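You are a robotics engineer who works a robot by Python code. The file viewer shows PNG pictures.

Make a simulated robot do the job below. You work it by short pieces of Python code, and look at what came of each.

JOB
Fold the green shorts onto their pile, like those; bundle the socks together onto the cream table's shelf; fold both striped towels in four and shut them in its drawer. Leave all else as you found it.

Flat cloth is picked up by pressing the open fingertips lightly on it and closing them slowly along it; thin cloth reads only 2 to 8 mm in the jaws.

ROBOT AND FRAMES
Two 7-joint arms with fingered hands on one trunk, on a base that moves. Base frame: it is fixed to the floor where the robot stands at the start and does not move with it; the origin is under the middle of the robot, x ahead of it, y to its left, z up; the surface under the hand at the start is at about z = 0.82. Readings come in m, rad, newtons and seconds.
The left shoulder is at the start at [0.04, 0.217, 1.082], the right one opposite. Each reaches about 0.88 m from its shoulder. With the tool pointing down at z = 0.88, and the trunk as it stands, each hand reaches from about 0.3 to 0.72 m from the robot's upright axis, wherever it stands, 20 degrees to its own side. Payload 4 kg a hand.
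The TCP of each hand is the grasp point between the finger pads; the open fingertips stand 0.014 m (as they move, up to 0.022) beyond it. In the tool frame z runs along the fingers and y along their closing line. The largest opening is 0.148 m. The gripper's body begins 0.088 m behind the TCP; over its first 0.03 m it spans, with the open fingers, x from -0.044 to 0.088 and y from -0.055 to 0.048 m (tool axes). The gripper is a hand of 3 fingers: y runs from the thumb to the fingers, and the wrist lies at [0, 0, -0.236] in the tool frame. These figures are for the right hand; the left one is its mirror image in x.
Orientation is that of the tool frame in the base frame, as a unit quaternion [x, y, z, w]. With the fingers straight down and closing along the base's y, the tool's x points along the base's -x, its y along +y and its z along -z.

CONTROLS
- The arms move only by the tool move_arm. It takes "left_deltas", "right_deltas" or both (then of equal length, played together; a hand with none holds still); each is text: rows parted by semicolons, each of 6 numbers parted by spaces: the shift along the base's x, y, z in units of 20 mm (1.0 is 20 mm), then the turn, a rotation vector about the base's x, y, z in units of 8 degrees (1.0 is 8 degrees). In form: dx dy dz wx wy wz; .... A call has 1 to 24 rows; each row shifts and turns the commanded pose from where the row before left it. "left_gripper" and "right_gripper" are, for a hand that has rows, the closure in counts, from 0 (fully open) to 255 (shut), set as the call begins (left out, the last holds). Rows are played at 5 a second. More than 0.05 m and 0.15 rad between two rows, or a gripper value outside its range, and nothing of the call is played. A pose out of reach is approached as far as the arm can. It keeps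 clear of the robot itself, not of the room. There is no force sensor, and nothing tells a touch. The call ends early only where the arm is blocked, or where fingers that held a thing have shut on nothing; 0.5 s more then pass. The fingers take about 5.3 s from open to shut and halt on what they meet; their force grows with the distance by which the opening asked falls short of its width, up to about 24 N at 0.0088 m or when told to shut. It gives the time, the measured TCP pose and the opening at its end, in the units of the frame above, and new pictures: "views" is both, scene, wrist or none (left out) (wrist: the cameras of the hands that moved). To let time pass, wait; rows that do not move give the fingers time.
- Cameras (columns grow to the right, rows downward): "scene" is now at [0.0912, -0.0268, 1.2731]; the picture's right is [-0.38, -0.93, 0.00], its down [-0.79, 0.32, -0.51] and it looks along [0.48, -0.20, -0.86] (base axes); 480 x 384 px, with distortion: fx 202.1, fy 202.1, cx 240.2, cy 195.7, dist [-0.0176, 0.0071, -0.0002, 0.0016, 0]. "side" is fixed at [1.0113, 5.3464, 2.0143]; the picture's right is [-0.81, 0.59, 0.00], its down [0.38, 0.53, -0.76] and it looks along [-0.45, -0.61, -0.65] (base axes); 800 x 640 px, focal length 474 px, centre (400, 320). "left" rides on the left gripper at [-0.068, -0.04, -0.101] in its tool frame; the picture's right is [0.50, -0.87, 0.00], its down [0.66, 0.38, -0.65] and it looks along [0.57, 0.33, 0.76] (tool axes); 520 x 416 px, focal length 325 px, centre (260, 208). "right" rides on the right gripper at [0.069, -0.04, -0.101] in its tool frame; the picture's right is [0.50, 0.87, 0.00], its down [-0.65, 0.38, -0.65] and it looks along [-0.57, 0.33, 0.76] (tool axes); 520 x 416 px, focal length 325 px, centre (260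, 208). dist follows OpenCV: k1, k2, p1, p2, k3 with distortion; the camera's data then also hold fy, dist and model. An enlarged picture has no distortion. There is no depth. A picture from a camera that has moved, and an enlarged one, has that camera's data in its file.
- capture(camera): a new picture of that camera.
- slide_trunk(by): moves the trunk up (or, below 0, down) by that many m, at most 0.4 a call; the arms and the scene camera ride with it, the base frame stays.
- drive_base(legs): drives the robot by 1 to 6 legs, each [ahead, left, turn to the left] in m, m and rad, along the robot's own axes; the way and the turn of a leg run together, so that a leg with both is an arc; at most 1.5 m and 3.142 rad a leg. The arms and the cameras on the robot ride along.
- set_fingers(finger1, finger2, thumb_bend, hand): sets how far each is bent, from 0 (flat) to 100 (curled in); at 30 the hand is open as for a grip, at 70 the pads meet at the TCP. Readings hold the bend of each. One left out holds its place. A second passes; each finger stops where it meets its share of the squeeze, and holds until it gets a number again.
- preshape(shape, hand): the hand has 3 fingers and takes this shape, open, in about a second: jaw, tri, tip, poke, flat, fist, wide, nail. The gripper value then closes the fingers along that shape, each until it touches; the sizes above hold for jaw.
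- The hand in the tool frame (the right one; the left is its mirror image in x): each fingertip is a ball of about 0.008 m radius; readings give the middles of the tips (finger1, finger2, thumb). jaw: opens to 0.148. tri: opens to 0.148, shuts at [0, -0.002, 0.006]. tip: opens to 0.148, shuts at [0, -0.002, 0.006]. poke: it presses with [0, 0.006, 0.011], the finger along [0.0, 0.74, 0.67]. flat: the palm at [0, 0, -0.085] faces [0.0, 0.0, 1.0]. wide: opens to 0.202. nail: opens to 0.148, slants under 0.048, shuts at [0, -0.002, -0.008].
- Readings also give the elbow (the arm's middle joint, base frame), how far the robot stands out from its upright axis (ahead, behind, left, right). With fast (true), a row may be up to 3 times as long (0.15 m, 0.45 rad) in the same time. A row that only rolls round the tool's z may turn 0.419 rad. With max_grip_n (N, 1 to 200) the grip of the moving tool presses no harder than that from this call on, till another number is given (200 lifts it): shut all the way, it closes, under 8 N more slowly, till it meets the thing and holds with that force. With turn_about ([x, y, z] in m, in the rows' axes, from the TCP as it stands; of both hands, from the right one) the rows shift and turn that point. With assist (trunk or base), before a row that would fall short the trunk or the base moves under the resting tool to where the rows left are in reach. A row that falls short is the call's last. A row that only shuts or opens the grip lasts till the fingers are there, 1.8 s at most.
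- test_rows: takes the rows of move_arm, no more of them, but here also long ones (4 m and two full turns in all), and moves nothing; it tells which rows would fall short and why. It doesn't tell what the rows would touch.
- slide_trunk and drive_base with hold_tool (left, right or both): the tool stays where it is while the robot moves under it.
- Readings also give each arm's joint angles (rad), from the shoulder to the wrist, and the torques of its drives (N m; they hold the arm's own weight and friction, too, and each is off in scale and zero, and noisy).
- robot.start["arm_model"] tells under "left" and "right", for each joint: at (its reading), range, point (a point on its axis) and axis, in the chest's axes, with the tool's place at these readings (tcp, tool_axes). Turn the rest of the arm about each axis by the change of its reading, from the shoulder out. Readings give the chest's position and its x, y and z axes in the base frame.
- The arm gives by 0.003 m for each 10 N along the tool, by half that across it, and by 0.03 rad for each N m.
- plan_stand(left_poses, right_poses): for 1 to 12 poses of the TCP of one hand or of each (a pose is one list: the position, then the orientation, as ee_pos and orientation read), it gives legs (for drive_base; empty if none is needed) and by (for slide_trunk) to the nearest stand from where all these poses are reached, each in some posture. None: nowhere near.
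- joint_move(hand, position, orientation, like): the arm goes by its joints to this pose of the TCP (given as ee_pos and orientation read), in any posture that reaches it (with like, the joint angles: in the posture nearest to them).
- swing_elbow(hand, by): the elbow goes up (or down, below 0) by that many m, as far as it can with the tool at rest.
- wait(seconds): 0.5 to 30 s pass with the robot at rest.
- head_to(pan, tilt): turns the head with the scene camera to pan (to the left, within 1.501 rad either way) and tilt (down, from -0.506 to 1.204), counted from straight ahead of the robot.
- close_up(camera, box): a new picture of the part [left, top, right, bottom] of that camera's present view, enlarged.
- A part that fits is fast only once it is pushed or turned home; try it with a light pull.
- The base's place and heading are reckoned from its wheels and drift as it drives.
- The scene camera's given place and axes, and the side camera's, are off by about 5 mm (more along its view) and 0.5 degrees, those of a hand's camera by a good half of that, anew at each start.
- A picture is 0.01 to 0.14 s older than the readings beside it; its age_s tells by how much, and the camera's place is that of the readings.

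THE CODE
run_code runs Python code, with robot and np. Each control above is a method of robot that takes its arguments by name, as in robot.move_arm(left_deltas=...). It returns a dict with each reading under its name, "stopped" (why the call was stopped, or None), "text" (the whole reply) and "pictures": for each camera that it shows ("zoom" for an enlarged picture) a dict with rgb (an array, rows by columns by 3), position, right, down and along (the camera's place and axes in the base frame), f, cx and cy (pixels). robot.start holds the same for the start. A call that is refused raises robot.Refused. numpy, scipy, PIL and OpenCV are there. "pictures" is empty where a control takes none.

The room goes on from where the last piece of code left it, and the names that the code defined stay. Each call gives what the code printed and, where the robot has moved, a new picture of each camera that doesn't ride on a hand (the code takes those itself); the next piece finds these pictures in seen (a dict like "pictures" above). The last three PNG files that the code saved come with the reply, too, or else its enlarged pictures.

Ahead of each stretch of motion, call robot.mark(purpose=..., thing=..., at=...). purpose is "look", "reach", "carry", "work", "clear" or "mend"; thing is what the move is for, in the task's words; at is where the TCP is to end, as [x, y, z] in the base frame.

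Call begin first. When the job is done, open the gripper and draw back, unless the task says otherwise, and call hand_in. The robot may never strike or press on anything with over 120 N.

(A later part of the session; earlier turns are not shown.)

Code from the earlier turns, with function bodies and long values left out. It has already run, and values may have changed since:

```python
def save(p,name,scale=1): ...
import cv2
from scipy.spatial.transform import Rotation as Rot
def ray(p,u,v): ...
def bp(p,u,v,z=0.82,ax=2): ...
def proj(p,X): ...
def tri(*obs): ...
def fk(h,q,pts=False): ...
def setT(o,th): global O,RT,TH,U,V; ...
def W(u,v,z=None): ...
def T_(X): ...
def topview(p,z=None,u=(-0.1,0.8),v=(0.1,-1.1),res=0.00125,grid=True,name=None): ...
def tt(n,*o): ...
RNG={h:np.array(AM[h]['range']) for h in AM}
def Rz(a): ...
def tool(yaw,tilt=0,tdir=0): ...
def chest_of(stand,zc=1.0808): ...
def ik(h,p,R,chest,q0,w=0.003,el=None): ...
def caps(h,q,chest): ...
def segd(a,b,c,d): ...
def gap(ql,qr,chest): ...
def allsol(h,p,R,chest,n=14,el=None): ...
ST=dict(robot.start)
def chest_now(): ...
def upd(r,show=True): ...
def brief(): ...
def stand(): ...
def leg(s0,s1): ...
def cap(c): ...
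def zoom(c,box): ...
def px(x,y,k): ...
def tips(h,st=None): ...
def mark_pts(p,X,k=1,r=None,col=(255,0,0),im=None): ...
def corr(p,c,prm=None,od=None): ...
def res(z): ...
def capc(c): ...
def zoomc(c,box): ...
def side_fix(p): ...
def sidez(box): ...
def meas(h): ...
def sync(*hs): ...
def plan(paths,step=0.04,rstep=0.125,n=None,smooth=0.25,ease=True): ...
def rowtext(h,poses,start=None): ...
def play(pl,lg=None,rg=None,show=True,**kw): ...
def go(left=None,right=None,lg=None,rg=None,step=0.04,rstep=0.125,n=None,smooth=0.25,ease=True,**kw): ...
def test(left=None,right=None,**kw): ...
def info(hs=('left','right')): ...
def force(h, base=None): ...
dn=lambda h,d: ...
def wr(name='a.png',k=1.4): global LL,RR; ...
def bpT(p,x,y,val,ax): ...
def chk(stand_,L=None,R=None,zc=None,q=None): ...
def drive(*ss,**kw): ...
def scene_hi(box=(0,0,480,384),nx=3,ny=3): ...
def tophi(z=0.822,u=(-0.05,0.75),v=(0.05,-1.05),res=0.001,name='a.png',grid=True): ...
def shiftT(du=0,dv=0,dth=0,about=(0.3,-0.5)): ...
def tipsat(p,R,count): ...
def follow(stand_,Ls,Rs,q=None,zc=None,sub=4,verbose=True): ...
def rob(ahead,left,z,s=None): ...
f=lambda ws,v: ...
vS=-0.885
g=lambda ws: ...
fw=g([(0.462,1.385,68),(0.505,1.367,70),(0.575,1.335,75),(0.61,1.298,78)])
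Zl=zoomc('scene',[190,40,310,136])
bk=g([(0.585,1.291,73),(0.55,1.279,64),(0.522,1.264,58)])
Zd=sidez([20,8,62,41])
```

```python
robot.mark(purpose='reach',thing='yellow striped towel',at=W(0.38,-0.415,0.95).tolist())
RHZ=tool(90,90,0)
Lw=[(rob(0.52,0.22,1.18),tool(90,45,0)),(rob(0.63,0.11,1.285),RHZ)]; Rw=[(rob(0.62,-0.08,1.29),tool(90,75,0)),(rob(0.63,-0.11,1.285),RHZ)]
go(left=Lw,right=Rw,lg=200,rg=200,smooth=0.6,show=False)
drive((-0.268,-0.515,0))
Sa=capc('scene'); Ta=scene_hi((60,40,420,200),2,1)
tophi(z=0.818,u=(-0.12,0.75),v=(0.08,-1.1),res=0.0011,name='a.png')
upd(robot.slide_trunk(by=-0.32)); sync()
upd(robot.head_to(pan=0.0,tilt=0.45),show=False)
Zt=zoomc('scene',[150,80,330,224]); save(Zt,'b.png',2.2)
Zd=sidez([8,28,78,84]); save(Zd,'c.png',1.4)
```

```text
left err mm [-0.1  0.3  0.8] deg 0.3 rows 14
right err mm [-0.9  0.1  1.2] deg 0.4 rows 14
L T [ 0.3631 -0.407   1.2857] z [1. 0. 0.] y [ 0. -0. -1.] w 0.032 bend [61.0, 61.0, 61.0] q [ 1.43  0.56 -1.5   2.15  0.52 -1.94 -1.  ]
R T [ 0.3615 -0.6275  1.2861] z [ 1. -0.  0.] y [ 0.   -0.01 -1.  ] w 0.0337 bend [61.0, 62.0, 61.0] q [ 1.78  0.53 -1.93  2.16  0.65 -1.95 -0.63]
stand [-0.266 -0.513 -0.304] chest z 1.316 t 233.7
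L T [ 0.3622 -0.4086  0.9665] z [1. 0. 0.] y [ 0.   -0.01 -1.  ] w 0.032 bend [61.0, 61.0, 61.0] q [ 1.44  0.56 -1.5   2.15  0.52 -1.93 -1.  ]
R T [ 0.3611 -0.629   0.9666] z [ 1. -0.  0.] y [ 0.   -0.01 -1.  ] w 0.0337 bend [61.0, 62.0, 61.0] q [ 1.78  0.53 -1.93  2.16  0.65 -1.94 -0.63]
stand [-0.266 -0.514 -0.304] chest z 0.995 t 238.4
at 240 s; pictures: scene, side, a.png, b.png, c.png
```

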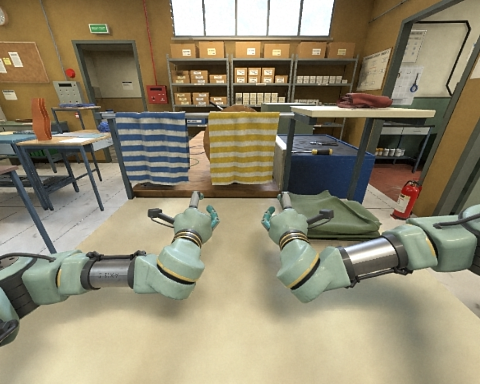

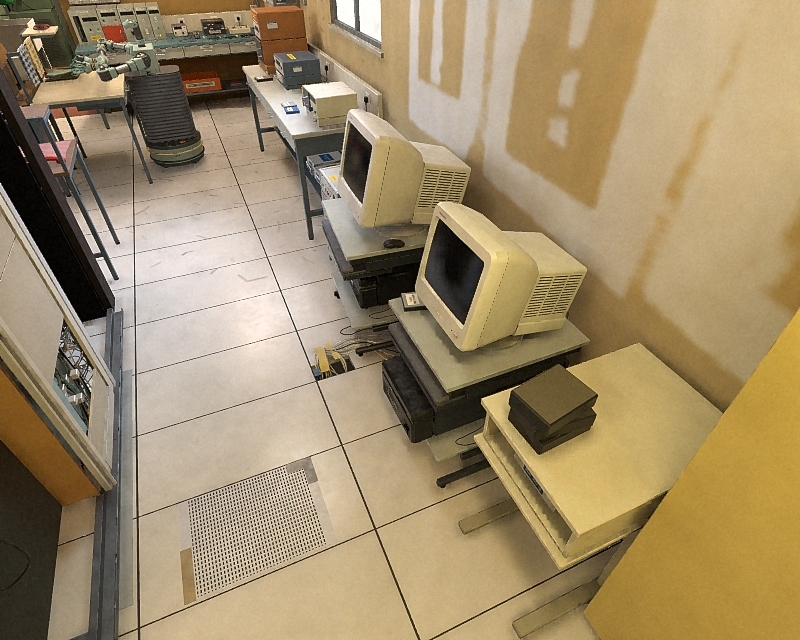

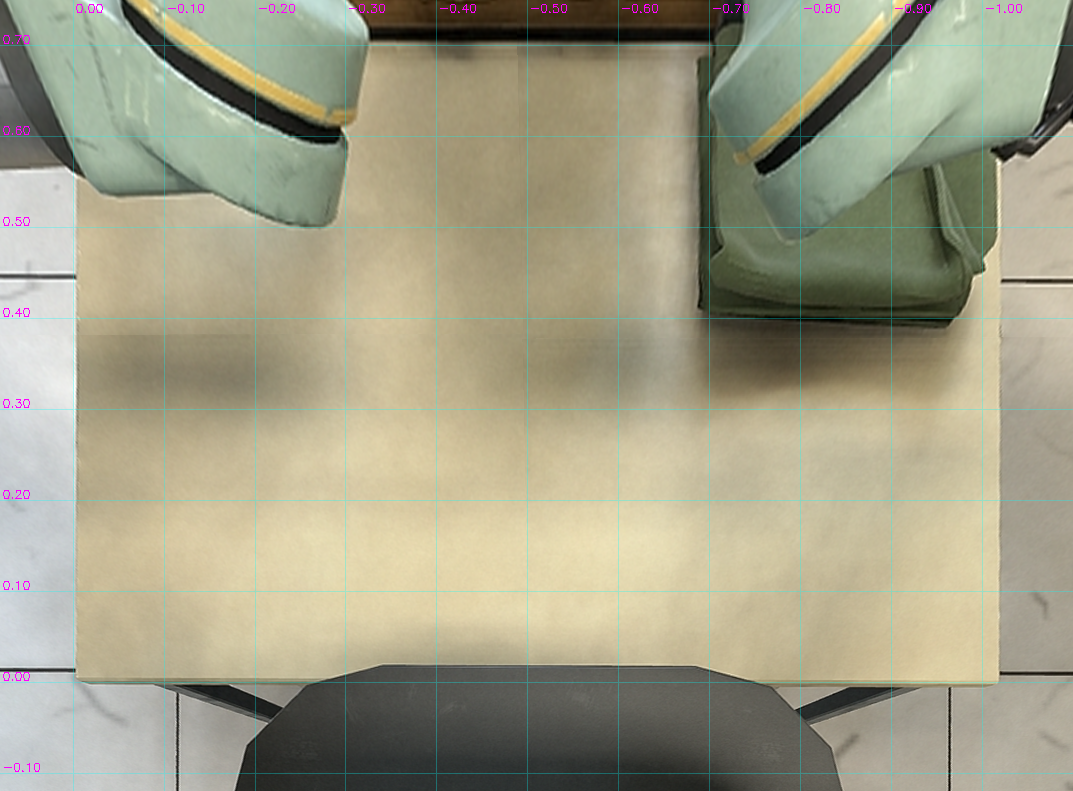

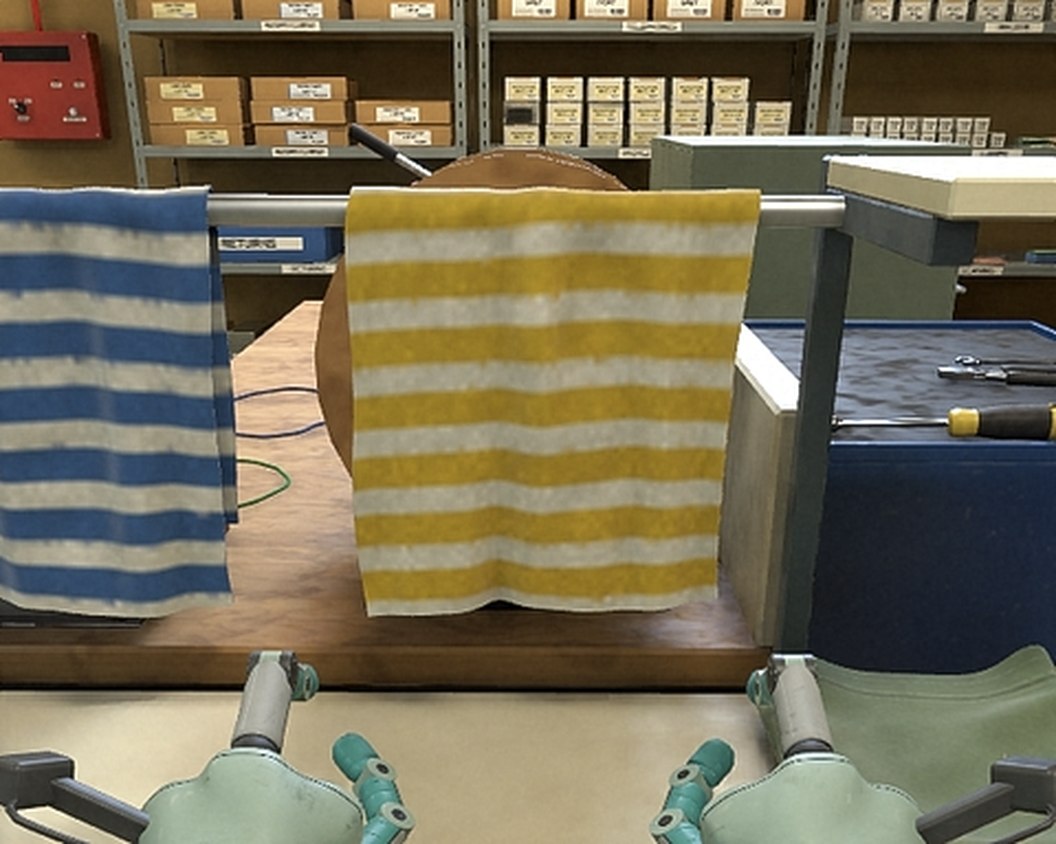

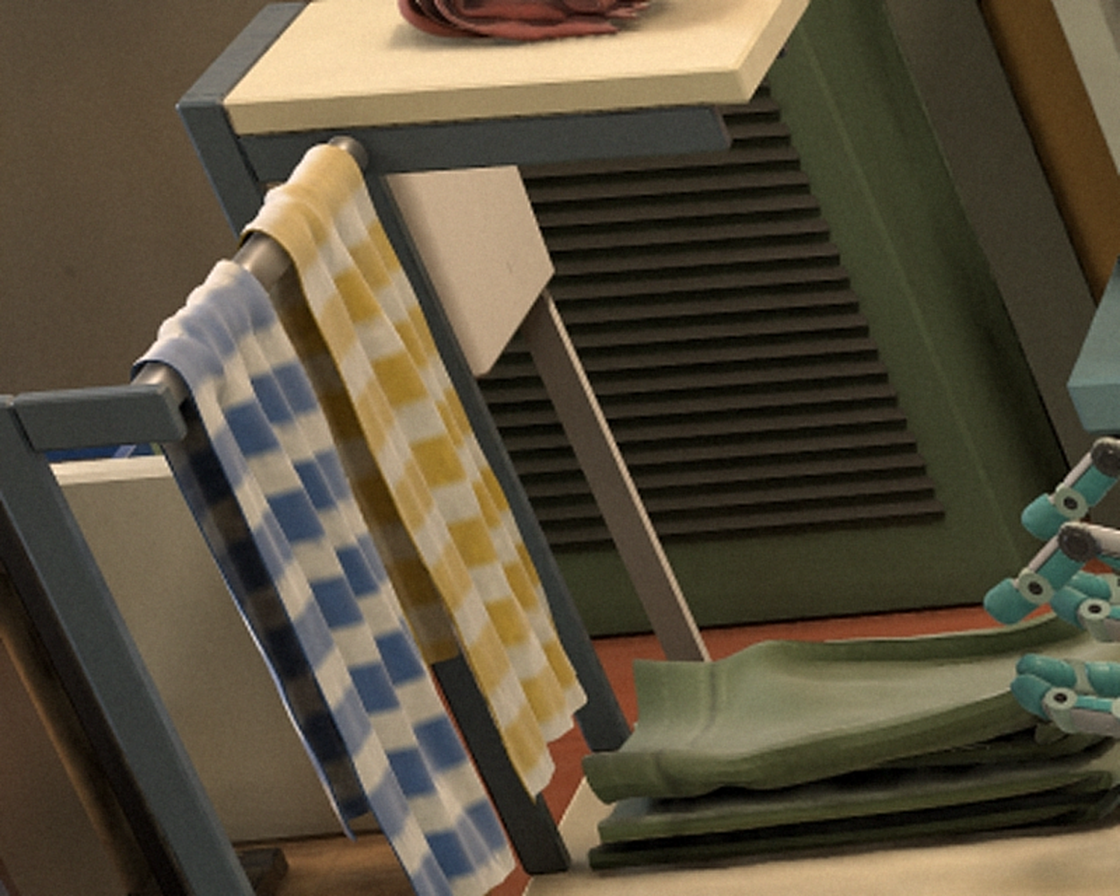

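```python
import inspect
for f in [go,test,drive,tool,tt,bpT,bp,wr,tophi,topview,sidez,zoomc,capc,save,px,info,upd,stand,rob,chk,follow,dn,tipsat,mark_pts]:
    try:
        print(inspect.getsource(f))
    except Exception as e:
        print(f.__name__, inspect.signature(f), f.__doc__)
S=capc('scene'); save(S,'scene_now.png',2)
wr('w_now.png')
brief()
```

```text
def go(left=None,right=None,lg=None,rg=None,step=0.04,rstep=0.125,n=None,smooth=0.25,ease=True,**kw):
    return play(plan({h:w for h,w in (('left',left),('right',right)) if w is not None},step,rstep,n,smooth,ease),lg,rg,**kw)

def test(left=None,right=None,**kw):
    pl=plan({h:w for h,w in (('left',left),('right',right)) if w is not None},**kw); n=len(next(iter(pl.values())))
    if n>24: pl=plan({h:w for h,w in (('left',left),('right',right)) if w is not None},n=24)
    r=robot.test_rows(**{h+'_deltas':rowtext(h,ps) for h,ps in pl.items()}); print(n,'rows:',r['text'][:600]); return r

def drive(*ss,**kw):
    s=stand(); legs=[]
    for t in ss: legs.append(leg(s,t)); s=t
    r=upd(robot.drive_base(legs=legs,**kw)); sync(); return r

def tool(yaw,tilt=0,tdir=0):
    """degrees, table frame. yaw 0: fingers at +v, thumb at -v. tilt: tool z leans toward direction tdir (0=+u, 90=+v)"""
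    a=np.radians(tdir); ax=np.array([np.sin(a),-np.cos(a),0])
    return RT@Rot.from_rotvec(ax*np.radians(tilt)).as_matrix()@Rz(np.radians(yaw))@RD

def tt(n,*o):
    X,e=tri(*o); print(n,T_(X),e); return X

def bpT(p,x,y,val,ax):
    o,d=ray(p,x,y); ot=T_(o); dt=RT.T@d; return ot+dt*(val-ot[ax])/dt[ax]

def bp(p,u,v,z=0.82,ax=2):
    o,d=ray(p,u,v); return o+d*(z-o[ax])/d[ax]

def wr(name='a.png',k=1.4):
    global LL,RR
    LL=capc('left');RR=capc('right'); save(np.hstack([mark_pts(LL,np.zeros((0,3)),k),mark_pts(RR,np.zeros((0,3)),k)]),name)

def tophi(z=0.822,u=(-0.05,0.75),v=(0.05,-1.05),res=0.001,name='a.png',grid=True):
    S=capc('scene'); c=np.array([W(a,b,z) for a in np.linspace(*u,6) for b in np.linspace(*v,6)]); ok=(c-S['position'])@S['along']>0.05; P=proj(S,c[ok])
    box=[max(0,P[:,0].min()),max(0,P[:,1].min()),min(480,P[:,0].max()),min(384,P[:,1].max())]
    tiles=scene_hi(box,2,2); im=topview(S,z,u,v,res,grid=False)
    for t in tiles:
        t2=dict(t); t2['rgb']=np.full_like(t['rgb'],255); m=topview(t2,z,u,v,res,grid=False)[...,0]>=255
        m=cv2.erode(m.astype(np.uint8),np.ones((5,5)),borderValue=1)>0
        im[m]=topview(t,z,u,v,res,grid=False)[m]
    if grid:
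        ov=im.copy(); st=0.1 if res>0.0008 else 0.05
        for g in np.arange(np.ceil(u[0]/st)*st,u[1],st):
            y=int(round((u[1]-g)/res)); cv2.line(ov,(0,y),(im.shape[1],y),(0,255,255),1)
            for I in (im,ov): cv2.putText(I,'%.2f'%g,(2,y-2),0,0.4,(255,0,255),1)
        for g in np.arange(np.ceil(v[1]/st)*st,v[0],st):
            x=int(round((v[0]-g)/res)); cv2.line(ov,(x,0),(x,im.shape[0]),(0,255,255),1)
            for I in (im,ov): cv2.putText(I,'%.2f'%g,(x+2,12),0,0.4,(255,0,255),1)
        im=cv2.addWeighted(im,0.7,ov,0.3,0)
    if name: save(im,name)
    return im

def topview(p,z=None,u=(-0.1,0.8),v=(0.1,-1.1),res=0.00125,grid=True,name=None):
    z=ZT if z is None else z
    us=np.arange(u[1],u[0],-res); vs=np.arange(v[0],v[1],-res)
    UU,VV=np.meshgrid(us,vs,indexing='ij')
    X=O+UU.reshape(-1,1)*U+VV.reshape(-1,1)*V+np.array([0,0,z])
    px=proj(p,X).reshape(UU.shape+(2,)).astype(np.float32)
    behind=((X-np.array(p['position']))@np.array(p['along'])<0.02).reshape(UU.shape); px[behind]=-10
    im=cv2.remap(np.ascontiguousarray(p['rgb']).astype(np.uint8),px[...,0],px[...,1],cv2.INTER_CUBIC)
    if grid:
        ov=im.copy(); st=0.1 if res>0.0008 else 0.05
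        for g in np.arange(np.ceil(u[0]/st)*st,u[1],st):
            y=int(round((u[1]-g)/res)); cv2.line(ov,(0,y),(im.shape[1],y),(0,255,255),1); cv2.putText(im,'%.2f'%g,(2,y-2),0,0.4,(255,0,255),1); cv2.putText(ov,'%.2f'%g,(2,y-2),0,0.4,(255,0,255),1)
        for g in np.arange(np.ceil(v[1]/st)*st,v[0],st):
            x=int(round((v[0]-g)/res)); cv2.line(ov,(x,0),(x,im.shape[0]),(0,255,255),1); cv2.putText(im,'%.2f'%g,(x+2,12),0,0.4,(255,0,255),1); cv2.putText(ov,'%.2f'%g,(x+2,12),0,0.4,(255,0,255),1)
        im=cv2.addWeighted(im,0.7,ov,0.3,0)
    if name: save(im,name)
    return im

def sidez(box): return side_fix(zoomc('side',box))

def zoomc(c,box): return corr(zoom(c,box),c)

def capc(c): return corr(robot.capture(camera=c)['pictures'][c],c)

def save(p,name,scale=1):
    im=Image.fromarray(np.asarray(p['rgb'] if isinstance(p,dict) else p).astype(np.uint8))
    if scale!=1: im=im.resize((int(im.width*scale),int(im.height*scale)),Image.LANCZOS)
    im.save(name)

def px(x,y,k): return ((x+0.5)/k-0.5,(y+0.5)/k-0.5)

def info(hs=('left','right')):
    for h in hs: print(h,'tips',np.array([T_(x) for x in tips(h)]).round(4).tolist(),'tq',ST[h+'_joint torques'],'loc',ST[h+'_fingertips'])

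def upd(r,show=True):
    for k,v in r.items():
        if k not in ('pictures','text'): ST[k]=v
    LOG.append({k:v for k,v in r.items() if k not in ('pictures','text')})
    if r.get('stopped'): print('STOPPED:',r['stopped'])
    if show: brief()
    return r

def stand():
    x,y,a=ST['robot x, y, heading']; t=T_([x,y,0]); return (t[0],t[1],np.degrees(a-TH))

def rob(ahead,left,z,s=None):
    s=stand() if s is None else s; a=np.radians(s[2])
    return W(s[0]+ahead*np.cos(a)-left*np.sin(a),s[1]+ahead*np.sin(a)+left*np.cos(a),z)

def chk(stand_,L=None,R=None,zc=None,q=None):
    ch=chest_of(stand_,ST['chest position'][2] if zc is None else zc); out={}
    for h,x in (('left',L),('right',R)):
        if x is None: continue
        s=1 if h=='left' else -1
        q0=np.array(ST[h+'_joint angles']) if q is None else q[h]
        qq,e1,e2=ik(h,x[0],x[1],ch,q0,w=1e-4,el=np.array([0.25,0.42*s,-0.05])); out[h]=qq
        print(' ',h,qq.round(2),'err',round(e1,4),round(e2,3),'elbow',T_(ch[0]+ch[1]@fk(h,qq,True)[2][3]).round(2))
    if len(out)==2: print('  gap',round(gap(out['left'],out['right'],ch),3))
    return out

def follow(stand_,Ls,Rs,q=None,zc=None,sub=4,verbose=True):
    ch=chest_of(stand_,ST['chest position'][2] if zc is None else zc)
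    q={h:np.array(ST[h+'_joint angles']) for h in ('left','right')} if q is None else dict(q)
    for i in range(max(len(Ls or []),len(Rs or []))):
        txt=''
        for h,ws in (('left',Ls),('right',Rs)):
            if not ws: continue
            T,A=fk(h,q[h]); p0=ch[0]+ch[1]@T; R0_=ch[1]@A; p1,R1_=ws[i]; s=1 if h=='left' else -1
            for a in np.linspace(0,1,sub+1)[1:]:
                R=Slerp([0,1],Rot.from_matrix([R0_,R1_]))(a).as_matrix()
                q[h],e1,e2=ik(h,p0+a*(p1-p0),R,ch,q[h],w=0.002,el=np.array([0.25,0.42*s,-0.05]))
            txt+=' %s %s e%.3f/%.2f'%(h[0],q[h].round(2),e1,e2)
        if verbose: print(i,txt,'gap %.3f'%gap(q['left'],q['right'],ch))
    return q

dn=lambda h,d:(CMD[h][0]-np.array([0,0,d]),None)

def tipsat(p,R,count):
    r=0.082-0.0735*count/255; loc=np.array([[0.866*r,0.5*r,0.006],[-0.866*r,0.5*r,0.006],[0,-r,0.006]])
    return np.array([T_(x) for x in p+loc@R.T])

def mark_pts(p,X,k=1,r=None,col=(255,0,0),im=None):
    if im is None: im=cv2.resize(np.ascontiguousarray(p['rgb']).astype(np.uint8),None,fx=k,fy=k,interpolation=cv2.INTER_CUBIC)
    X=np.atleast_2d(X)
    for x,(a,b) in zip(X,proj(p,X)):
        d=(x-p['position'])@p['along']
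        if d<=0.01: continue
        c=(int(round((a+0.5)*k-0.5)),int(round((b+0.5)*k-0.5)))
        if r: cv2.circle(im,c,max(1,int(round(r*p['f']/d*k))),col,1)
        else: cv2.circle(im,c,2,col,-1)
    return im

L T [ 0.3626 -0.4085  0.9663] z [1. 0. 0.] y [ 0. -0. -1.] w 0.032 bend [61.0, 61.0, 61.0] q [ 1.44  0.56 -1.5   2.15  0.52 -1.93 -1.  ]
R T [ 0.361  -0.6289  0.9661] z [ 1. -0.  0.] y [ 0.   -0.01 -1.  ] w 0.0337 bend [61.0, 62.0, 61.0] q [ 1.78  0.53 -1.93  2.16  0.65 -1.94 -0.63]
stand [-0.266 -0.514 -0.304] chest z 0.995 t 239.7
at 240 s; pictures: scene_now.png, w_now.png
```

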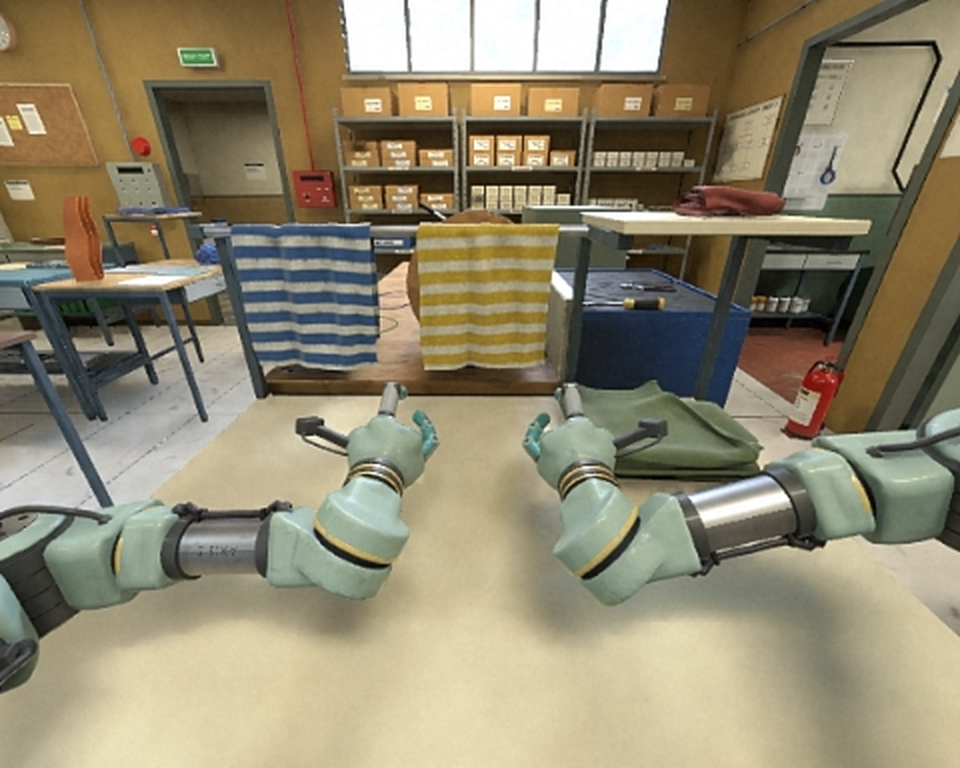

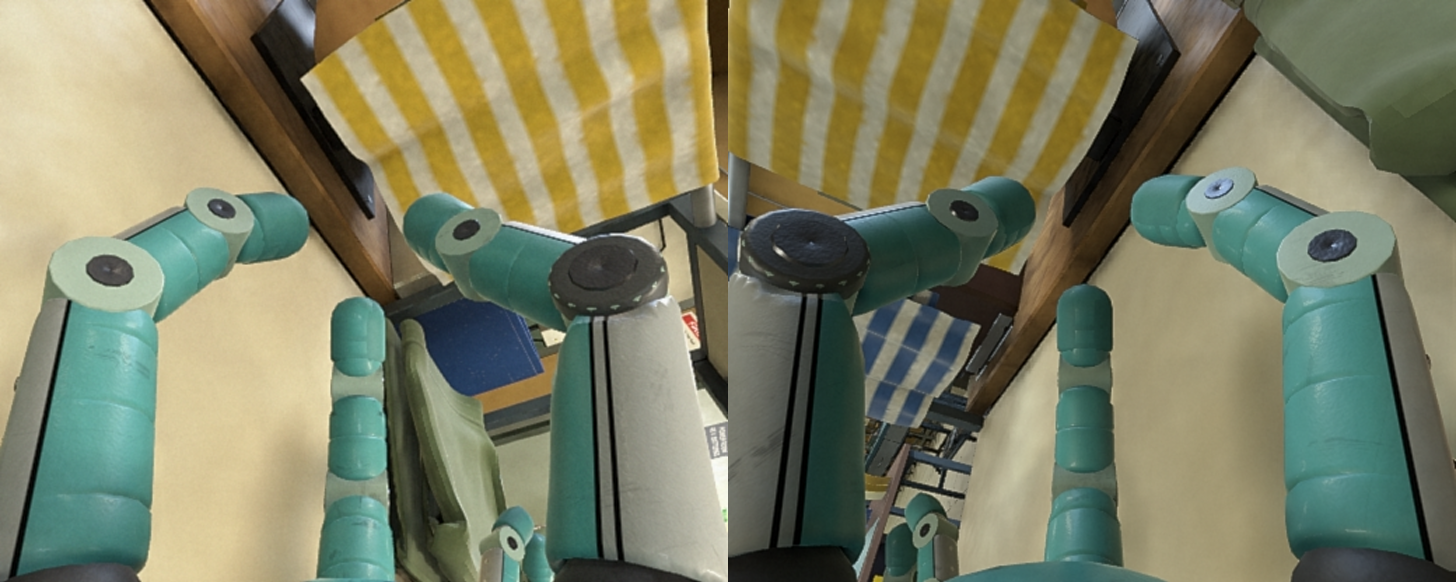

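```python
Zt=zoomc('scene',[195,100,295,200]); print(Zt['rgb'].shape); save(Zt,'zt.png',2.2)
tt('L corner',(LL,*px(301,77,1.4)),(RR,*px(292,275,1.4)),(S,*px(424,369,2)))
tt('R corner',(RR,*px(410,41,1.4)),(S,*px(545,367,2)))
ZL=zoomc('left',[190,0,400,200]); ZR=zoomc('right',[170,0,380,210]); 
save(np.hstack([cv2.resize(ZL['rgb'],None,fx=1.5,fy=1.5),cv2.resize(ZR['rgb'],None,fx=1.5,fy=1.5)]) if ZL['rgb'].shape[0]==ZR['rgb'].shape[0] else ZL['rgb'],'zlr.png')
print(ZL['rgb'].shape,ZR['rgb'].shape)
Zd=sidez([8,20,130,125]); save(Zd,'zd.png',1.4)
```

```text
(384, 480, 3)
L corner [ 0.6295 -0.4047  0.9177] [0.0027, 0.0016, 0.0038]
R corner [ 0.6227 -0.6479  0.9304] [0.0044, 0.0044]
(416, 520, 3) (416, 520, 3)
at 240 s; pictures: zt.png, zlr.png, zd.png
```

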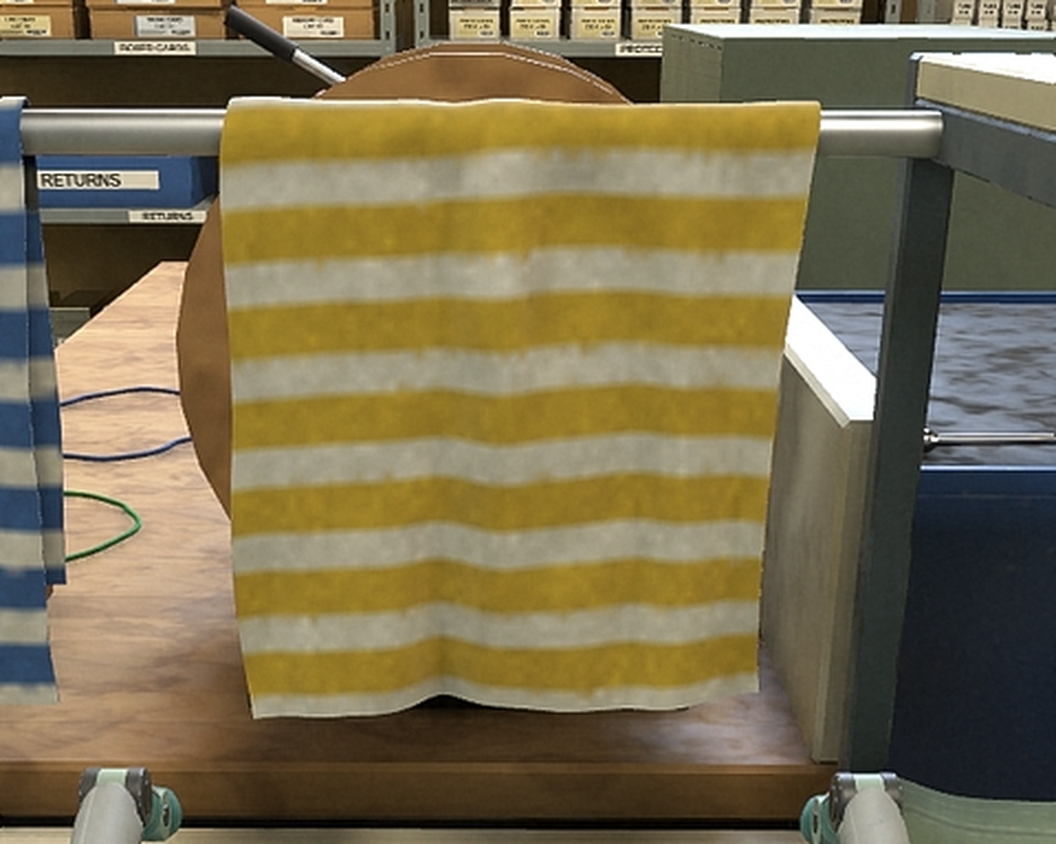

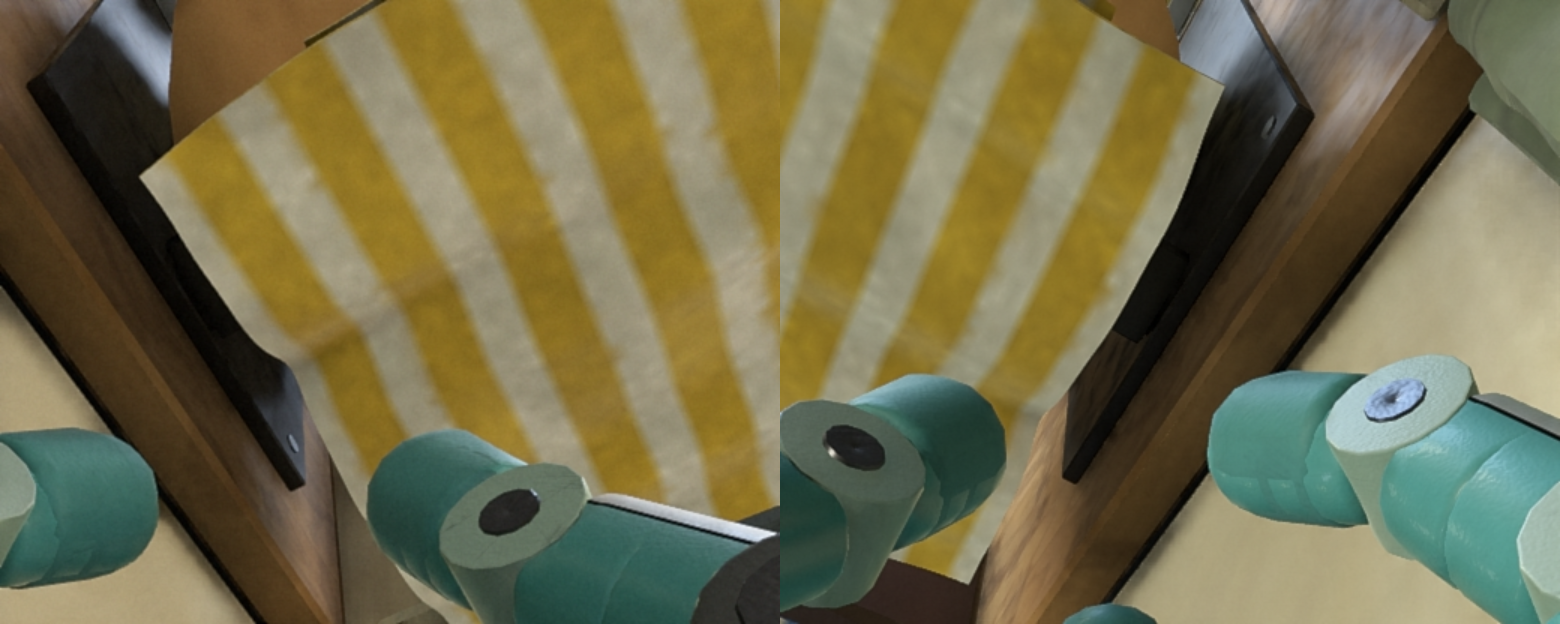

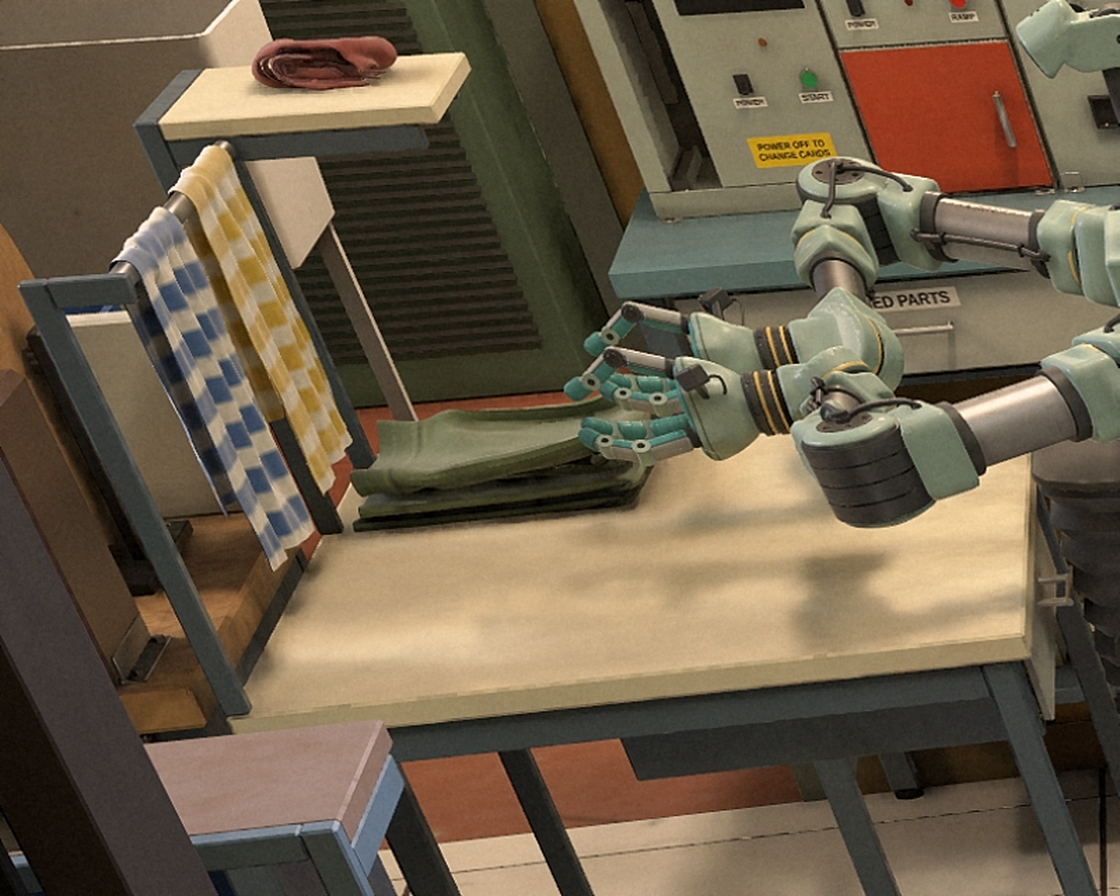

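```python
cL=tt('L corner',(ZL,*px(140,176,1.5)),(ZR,*px(190,584,1.5)),(Zt,*px(253,718,2.2)),(Zd,*px(323,495,1.4)))
cL2=tt('L corner noside',(ZL,*px(140,176,1.5)),(ZR,*px(190,584,1.5)),(Zt,*px(253,718,2.2)))
cR=tt('R corner',(ZR,*px(444,87,1.5)),(Zt,*px(758,691,2.2)),(Zd,*px(352,443,1.4)))
cR2=tt('R corner noside',(ZR,*px(444,87,1.5)),(Zt,*px(758,691,2.2)))
tt('apex',(ZL,*px(285,360,1.5)),(Zt,*px(443,695,2.2)))
tt('back flap L',(ZL,*px(305,43,1.5)),(Zd,*px(268,423,1.4)))
for x,y in [(300,716),(350,713),(400,706),(500,704),(560,711),(640,711),(700,705)]:
    print(x,y,bpT(Zt,*px(x,y,2.2),0.918,2).round(3))
for x,y in [(228,100),(820,102)]: print(bpT(Zt,*px(x,y,2.2),0.63,0).round(3))
```

```text
L corner [ 0.6261 -0.4061  0.9176] [0.0019, 0.0015, 0.0028, 0.0009]
L corner noside [ 0.6263 -0.4061  0.9178] [0.0019, 0.0013, 0.0028]
R corner [ 0.6307 -0.6473  0.9253] [0.0072, 0.0047, 0.0116]
R corner noside [ 0.6355 -0.648   0.9299] [0.0017, 0.0017]
apex [ 0.6398 -0.4945  0.9243] [0.0, 0.0]
back flap L [ 0.6446 -0.4046  0.9843] [0.0014, 0.0014]
300 716 [ 0.628 -0.426  0.918]
350 713 [ 0.632 -0.45   0.918]
400 706 [ 0.641 -0.473  0.918]
500 704 [ 0.644 -0.522  0.918]
560 711 [ 0.635 -0.552  0.918]
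640 711 [ 0.635 -0.59   0.918]
700 705 [ 0.643 -0.62   0.918]
[ 0.63  -0.409  1.193]
[ 0.63  -0.654  1.192]
at 240 s; pictures: none, as the robot has not moved
```

```python
for z in (0.83,0.87):
    print(z,[bpT(RR,*px(x,y,1.4),z,2).round(3)[:2].tolist() for x,y in [(530,45),(570,85),(640,140),(647,165),(690,178),(725,180)]])
im=tophi(0.86,(0.3,0.75),(-0.5,-0.9),0.0006,'top.png')
for zc in (0.9,0.95,0.995):
    print('zc',zc); chk((-0.256,-0.527,0),(W(0.645,-0.431,0.90),RHZ),(W(0.648,-0.622,0.905),RHZ),zc=zc)
print([ (j['range']) for j in robot.start['arm_model']['left']['joints']] if 'joints' in robot.start['arm_model']['left'] else robot.start['arm_model']['left'].keys())
```

```text
0.83 [[0.693, -0.691], [0.588, -0.688], [0.488, -0.691], [0.47, -0.685], [0.443, -0.692], [0.429, -0.699]]
0.87 [[0.592, -0.693], [0.511, -0.691], [0.435, -0.693], [0.421, -0.688], [0.4, -0.694], [0.389, -0.699]]
zc 0.9
  left [ 1.52  0.04 -1.36  0.55  0.06 -0.58 -1.56] err 0.0002 0.0 elbow [ 0.15 -0.32  0.89]
  right [ 1.53  0.02 -1.36  0.49  0.06 -0.54 -1.58] err 0.0003 0.0 elbow [ 0.15 -0.72  0.89]
  gap 0.071
zc 0.95
  left [ 1.46  0.03 -1.43  0.51 -0.09 -0.55 -1.36] err 0.0003 0.0 elbow [ 0.15 -0.33  0.91]
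  right [ 1.47  0.01 -1.43  0.46 -0.1  -0.52 -1.37] err 0.0003 0.0 elbow [ 0.15 -0.72  0.92]
  gap 0.071
zc 0.995
  left [ 1.41 -0.02 -1.5   0.39 -0.28 -0.5  -1.15] err 0.0005 0.001 elbow [ 0.14 -0.35  0.94]
  right [ 1.42 -0.05 -1.5   0.32 -0.31 -0.45 -1.13] err 0.0007 0.001 elbow [ 0.14 -0.69  0.94]
  gap 0.072
dict_keys(['at', 'range', 'point', 'axis', 'slides', 'tcp', 'tool_axes'])
at 240 s; pictures: top.png
```

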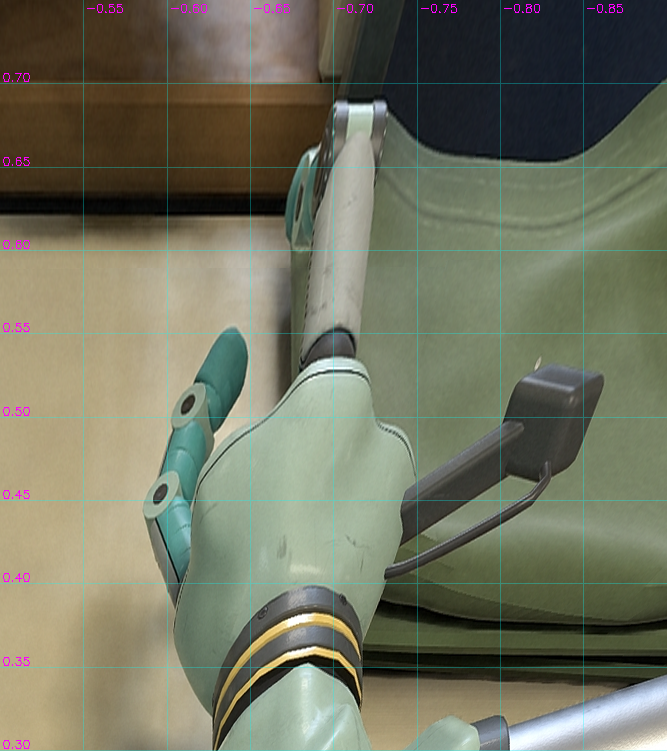

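```python
print(RNG['left'].round(2).tolist()); print(RNG['right'].round(2).tolist())
def pair(uc,vc,z,az,tilt,sep=0.195):
    """two hands side by side, pointing to azimuth az (deg), thumb on top; returns L,R poses"""
    a=np.radians(az); l=np.array([-np.sin(a),np.cos(a)])*sep/2; R=tool(90+az,tilt,az)
    return (W(uc+l[0],vc+l[1],z),R),(W(uc-l[0],vc-l[1],z),R)
def simpath(st,ps,zc,q=None):
    Ls=[p[0] for p in ps]; Rs=[p[1] for p in ps]
    return follow(st,Ls,Rs,q=q,zc=zc)
for st,v0 in [((-0.27,-0.183,0),-0.53),((-0.31,-0.30,-30),-0.53),((-0.31,-0.10,-35),-0.53)]:
    print('stand',st)
    vs=st[1]
    ps=[pair(0.3,vs,1.2,st[2],90),pair(0.15,vs-0.1,1.33,-45,70),pair(0.12,v0,1.31,-90,50),pair(0.12,v0-0.25,1.07,-90,50),pair(0.12,v0-0.1,0.97,-90,55),pair(0.12,v0,0.85,-90,60)]
    simpath(st,ps,1.08)
```

```text
[[-1.15, 2.97], [-0.4, 2.57], [-2.57, 2.57], [0.03, 2.51], [-2.86, 2.86], [-2.86, 2.86], [-3.0, 3.0]]
[[-1.15, 2.97], [-0.4, 2.57], [-2.57, 2.57], [0.03, 2.51], [-2.86, 2.86], [-2.86, 2.86], [-3.0, 3.0]]
stand (-0.27, -0.183, 0)
0  l [ 1.56  0.44 -1.08  2.26  1.07 -2.35 -1.09] e0.000/0.00 r [ 1.56  0.45 -1.09  2.26  1.07 -2.34 -1.09] e0.000/0.00 gap 0.075
1  l [ 1.9   0.35 -0.78  1.81  1.81 -1.76 -1.87] e0.000/0.00 r [ 2.95  0.26 -1.88  1.96  2.84 -2.6  -0.12] e0.005/0.01 gap 0.073
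2  l [ 2.09 -0.38 -0.89  0.61  2.22 -1.54 -2.98] e0.040/0.13 r [ 2.95  0.35 -2.55  1.78  2.84 -2.48 -0.09] e0.099/0.14 gap -0.040
3  l [ 1.76 -0.38 -1.56  1.09  1.81 -0.52 -2.98] e0.169/0.30 r [ 2.83  1.29 -2.55  2.03  2.46 -2.84  0.07] e0.056/0.08 gap 0.053
4  l [ 1.55 -0.38 -1.48  1.06  1.68 -0.73 -2.98] e0.039/0.14 r [ 2.33  0.92 -2.42  2.49  2.81 -2.84  1.08] e0.010/0.04 gap 0.011
5  l [ 1.59 -0.22 -2.01  1.29  1.57 -0.1  -2.98] e0.014/0.11 r [ 1.71  0.5  -2.26  2.45  2.84 -2.83  1.72] e0.000/0.00 gap 0.036
stand (-0.31, -0.3, -30)
0  l [ 0.83  0.86  0.16  2.27  1.26 -1.73 -2.19] e0.000/0.00 r [ 1.7  -0.38 -1.29  1.54  1.03 -2.53 -0.82] e0.000/0.00 gap 0.075
1  l [ 1.82  0.69 -0.44  2.01  2.24 -2.56 -1.37] e0.000/0.00 r [ 2.49 -0.06 -1.35  1.62  2.57 -2.84 -0.16] e0.000/0.00 gap 0.075
2  l [ 1.93  0.32 -0.7   1.09  2.33 -2.14 -2.5 ] e0.000/0.00 r [ 2.9  -0.14 -2.13  1.42  2.84 -2.18 -0.44] e0.027/0.20 gap 0.085
3  l [ 1.55 -0.12 -0.77  0.8   1.61 -1.49 -2.98] e0.003/0.01 r [ 2.08  0.47 -1.81  1.86  2.63 -2.84  0.36] e0.000/0.00 gap 0.065
4  l [ 1.42  0.51 -1.25  1.62  1.68 -1.01 -2.83] e0.000/0.00 r [ 1.97  0.06 -1.92  1.97  2.84 -2.84  0.96] e0.000/0.00 gap 0.075
5  l [ 1.51  0.8  -1.85  1.84  1.41 -0.26 -2.98] e0.000/0.00 r [ 1.71 -0.31 -2.07  1.77  2.82 -2.84  1.22] e0.000/0.00 gap 0.074
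stand (-0.31, -0.1, -35)
0  l [ 0.8   0.77  0.44  2.24  1.45 -1.91 -2.33] e0.000/0.00 r [ 2.06 -0.38 -1.57  1.55  1.35 -2.29 -0.57] e0.018/0.07 gap 0.099
1  l [ 1.84  0.77 -0.42  2.04  2.41 -2.73 -1.21] e0.000/0.00 r [ 2.45 -0.12 -1.27  1.58  2.5  -2.84 -0.21] e0.000/0.00 gap 0.075
2  l [ 2.06 -0.13 -0.4   0.32  1.62 -1.84 -2.98] e0.012/0.04 r [ 2.5   0.12 -1.84  1.17  2.84 -2.84 -0.22] e0.000/0.00 gap 0.052
3  l [ 1.68 -0.32 -1.23  0.43  1.57 -0.89 -2.98] e0.083/0.24 r [ 1.59  0.54 -1.11  1.38  1.68 -2.71 -0.65] e0.000/0.00 gap 0.021
4  l [ 1.45  0.04 -1.16  0.94  1.57 -1.01 -2.98] e0.009/0.04 r [ 1.76  0.45 -1.76  1.83  2.24 -2.84  0.31] e0.000/0.00 gap 0.059
5  l [ 1.37  0.39 -1.6   1.35  1.48 -0.44 -2.98] e0.000/0.00 r [ 1.64  0.15 -2.04  1.86  2.32 -2.84  0.8 ] e0.000/0.00 gap 0.075
at 240 s; pictures: none, as the robot has not moved
```

```python
for st,v0 in [((-0.27,-0.40,0),-0.53),((-0.27,-0.60,0),-0.53),((-0.30,-0.40,-20),-0.53),((-0.31,-0.30,-30),-0.53)]:
    print('stand',st)
    vs=st[1]
    ps=[pair(0.25,vs,1.33,st[2],70),pair(0.15,vs-0.05,1.33,-45,20),pair(0.12,v0,1.31,-90,0),pair(0.12,v0-0.25,1.07,-90,0),pair(0.12,v0-0.1,0.97,-90,15),pair(0.12,v0,0.85,-90,30)]
    simpath(st,ps,1.25)
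```

```text
stand (-0.27, -0.4, 0)
0  l [ 1.74  0.45 -1.11  2.31  1.93 -2.74 -0.54] e0.000/0.00 r [ 1.74  0.45 -1.11  2.31  1.93 -2.73 -0.54] e0.000/0.00 gap 0.075
1  l [ 1.85  0.24 -0.94  1.51  2.71 -2.61 -1.51] e0.000/0.00 r [ 2.77  0.37 -2.    1.99  2.84 -1.8  -0.52] e0.010/0.05 gap 0.077
2  l [ 2.04 -0.35 -1.17  0.56  2.84 -2.77 -2.48] e0.003/0.02 r [ 2.63  0.63 -1.84  2.19  2.84 -1.65  0.33] e0.035/0.15 gap 0.051
3  l [ 1.67 -0.38 -1.57  1.03  2.06 -1.49 -2.87] e0.093/0.33 r [ 0.62  1.31 -0.23  2.38  2.84 -2.67  0.51] e0.000/0.00 gap 0.081
4  l [ 1.41 -0.27 -1.5   1.02  1.93 -1.6  -2.96] e0.000/0.00 r [ 1.17  0.74 -1.33  2.49  2.65 -2.78  1.37] e0.007/0.03 gap 0.052
5  l [ 1.43  0.1  -2.02  1.5   1.57 -0.68 -2.98] e0.012/0.09 r [ 1.15  0.25 -1.84  2.1   2.27 -2.58  1.45] e0.000/0.00 gap 0.042
stand (-0.27, -0.6, 0)
0  l [ 1.74  0.45 -1.11  2.31  1.93 -2.74 -0.54] e0.000/0.00 r [ 1.74  0.45 -1.11  2.31  1.93 -2.73 -0.54] e0.000/0.00 gap 0.075
1  l [ 1.85  0.24 -0.94  1.51  2.71 -2.61 -1.51] e0.000/0.00 r [ 2.77  0.37 -2.    1.99  2.84 -1.8  -0.52] e0.010/0.05 gap 0.077
2  l [ 2.18  0.32 -1.61  1.38  2.84 -2.21 -2.82] e0.010/0.07 r [ 2.26  0.09 -1.36  1.78  2.84 -1.93  0.85] e0.016/0.10 gap 0.058
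3  l [ 1.56 -0.33 -1.33  0.96  2.2  -2.21 -2.66] e0.000/0.00 r [ 1.34  0.71 -1.03  2.49  2.82 -2.53  1.22] e0.008/0.03 gap 0.050
4  l [ 1.37  0.29 -1.45  1.64  1.95 -1.67 -2.88] e0.000/0.00 r [ 1.35  0.11 -1.56  2.19  2.48 -2.47  1.49] e0.000/0.00 gap 0.064
5  l [ 0.49 -0.01 -0.11  1.67  1.89 -2.84 -2.98] e0.018/0.06 r [ 1.1  -0.29 -1.77  1.5   2.38 -2.65  1.41] e0.000/0.00 gap -0.062
stand (-0.3, -0.4, -20)
0  l [ 1.32  0.86 -0.47  2.37  1.73 -2.37 -1.35] e0.000/0.00 r [ 1.83 -0.06 -1.27  1.9   1.92 -2.84 -0.31] e0.000/0.00 gap 0.075
1  l [ 1.92  0.66 -1.03  1.7   2.84 -2.63 -1.36] e0.000/0.00 r [ 2.31  0.1  -1.47  1.61  2.84 -2.31 -0.32] e0.000/0.00 gap 0.075
2  l [ 2.09  0.2  -1.52  1.11  2.84 -2.4  -2.47] e0.007/0.06 r [ 2.31  0.31 -1.54  1.83  2.84 -1.9   0.24] e0.018/0.11 gap 0.077
3  l [ 1.67 -0.38 -1.57  0.48  2.2  -1.83 -2.93] e0.033/0.12 r [ 1.26  0.81 -0.94  2.03  2.73 -2.73  0.41] e0.000/0.00 gap 0.056
4  l [ 1.4   0.19 -1.45  1.34  1.89 -1.62 -2.75] e0.000/0.00 r [ 1.35  0.39 -1.5   2.16  2.32 -2.49  0.8 ] e0.000/0.00 gap 0.075
5  l [ 1.51  0.48 -2.14  1.64  1.55 -0.53 -2.98] e0.003/0.02 r [ 1.14 -0.04 -1.8   1.78  2.21 -2.66  1.09] e0.000/0.00 gap 0.067
stand (-0.31, -0.3, -30)
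0  l [ 1.04  0.91  0.05  2.34  1.89 -2.42 -1.63] e0.000/0.00 r [ 1.88 -0.32 -1.29  1.66  1.91 -2.84 -0.27] e0.000/0.00 gap 0.075
1  l [ 2.07  0.91 -1.22  1.79  2.84 -2.52 -1.42] e0.000/0.00 r [ 2.17 -0.1  -1.27  1.44  2.84 -2.56 -0.25] e0.000/0.00 gap 0.075
2  l [ 2.03  0.09 -1.42  0.78  2.84 -2.62 -2.34] e0.005/0.04 r [ 2.27  0.33 -1.6   1.68  2.84 -2.   -0.05] e0.014/0.09 gap 0.077
3  l [ 1.64 -0.38 -1.46  0.29  2.01 -1.73 -2.98] e0.059/0.22 r [ 1.3   0.65 -0.93  1.62  2.58 -2.79 -0.02] e0.000/0.00 gap 0.051
4  l [ 1.41  0.14 -1.44  1.09  1.88 -1.59 -2.78] e0.000/0.00 r [ 1.35  0.43 -1.47  1.97  2.14 -2.39  0.29] e0.000/0.00 gap 0.075
5  l [ 1.25  0.53 -1.69  1.51  1.54 -0.88 -2.94] e0.000/0.00 r [ 1.17  0.05 -1.78  1.76  1.97 -2.52  0.67] e0.000/0.00 gap 0.075
at 240 s; pictures: none, as the robot has not moved
```

```python
def axes_of(h,q,ch):
    out=[]
    for j in range(7):
        q2=np.array(q,float).copy(); q2[j]+=1e-4
        A=fk(h,q)[1]; B=fk(h,q2)[1]; out.append(ch[1]@Rot.from_matrix(B@A.T).as_rotvec()/1e-4)
    return np.array(out)
ch=chest_of(stand(),ST['chest position'][2])
Zw=zoomc('scene',[120,190,360,382]); im=None
for h in ('left','right'):
    q=np.array(ST[h+'_joint angles']); ax=axes_of(h,q,ch); p,R=meas(h); w=p-0.236*R[:,2]
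    print(h,'j6 axis',(RT.T@ax[5]).round(2))
    im=mark_pts(Zw,[w+ax[5]*s for s in np.arange(-0.08,0.081,0.02)],2,im=im)
    im=mark_pts(Zw,[w],2,r=0.05,col=(0,0,255),im=im)
save(im,'wrist.png')
```

```text
left j6 axis [-0.49  0.47 -0.73]
right j6 axis [0.5  0.7  0.51]
at 240 s; pictures: wrist.png
```

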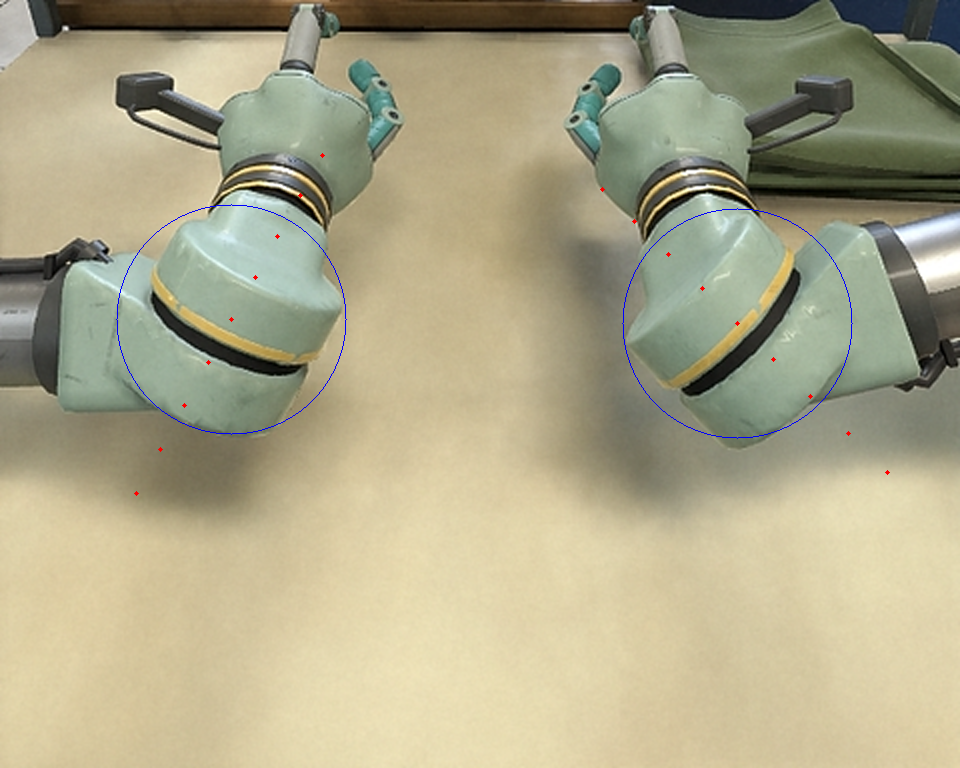

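```python
RG=tool(90,93,0)
for du in (0,0.01):
    test(left=[(W(0.57,-0.431,0.908),RG),(W(0.640-du,-0.431,0.906),None),(W(0.642-du,-0.431,0.942),None)],right=[(W(0.57,-0.622,0.912),RG),(W(0.646-du,-0.622,0.91),None),(W(0.648-du,-0.622,0.948),None)])
print({k:v for k,v in ST.items() if 'stands' in k or 'out' in k})
```

```text
10 rows: left hand would fall short: row 9 (row 9: the arm is stretched; short by 0.006 m and 0.0 rad; the last pose is in reach with the trunk moved by -0.05 m; with assist the robot looks for a place from which the rows are in reach)
right hand would fall short: row 9 (row 9: the arm is stretched; short by 0.009 m and 0.0 rad; no clear posture reaches the last pose from here; it does with the base 0.1 m ahead and 0.0 to the left; with assist the robot looks for a place from which the rows are in reach)
left fingertips at the last pose, as now bent (base frame): [[0.924, -0.164, 0.93], [0.914, -0.205,
9 rows: every row is in reach
left fingertips at the last pose, as now bent (base frame): [[0.914, -0.162, 0.93], [0.905, -0.203, 0.93], [0.907, -0.182, 0.966]]
right fingertips at the last pose, as now bent (base frame): [[0.868, -0.39, 0.936], [0.876, -0.35, 0.936], [0.87, -0.369, 0.972]]
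{'stands out': [0.65, 0.28, 0.45, 0.45], "left joints allow a turn about the tool's z of": [2.967, -4.014], "right joints allow a turn about the tool's z of": [5.236, -2.967]}
at 240 s; pictures: scene, side
```

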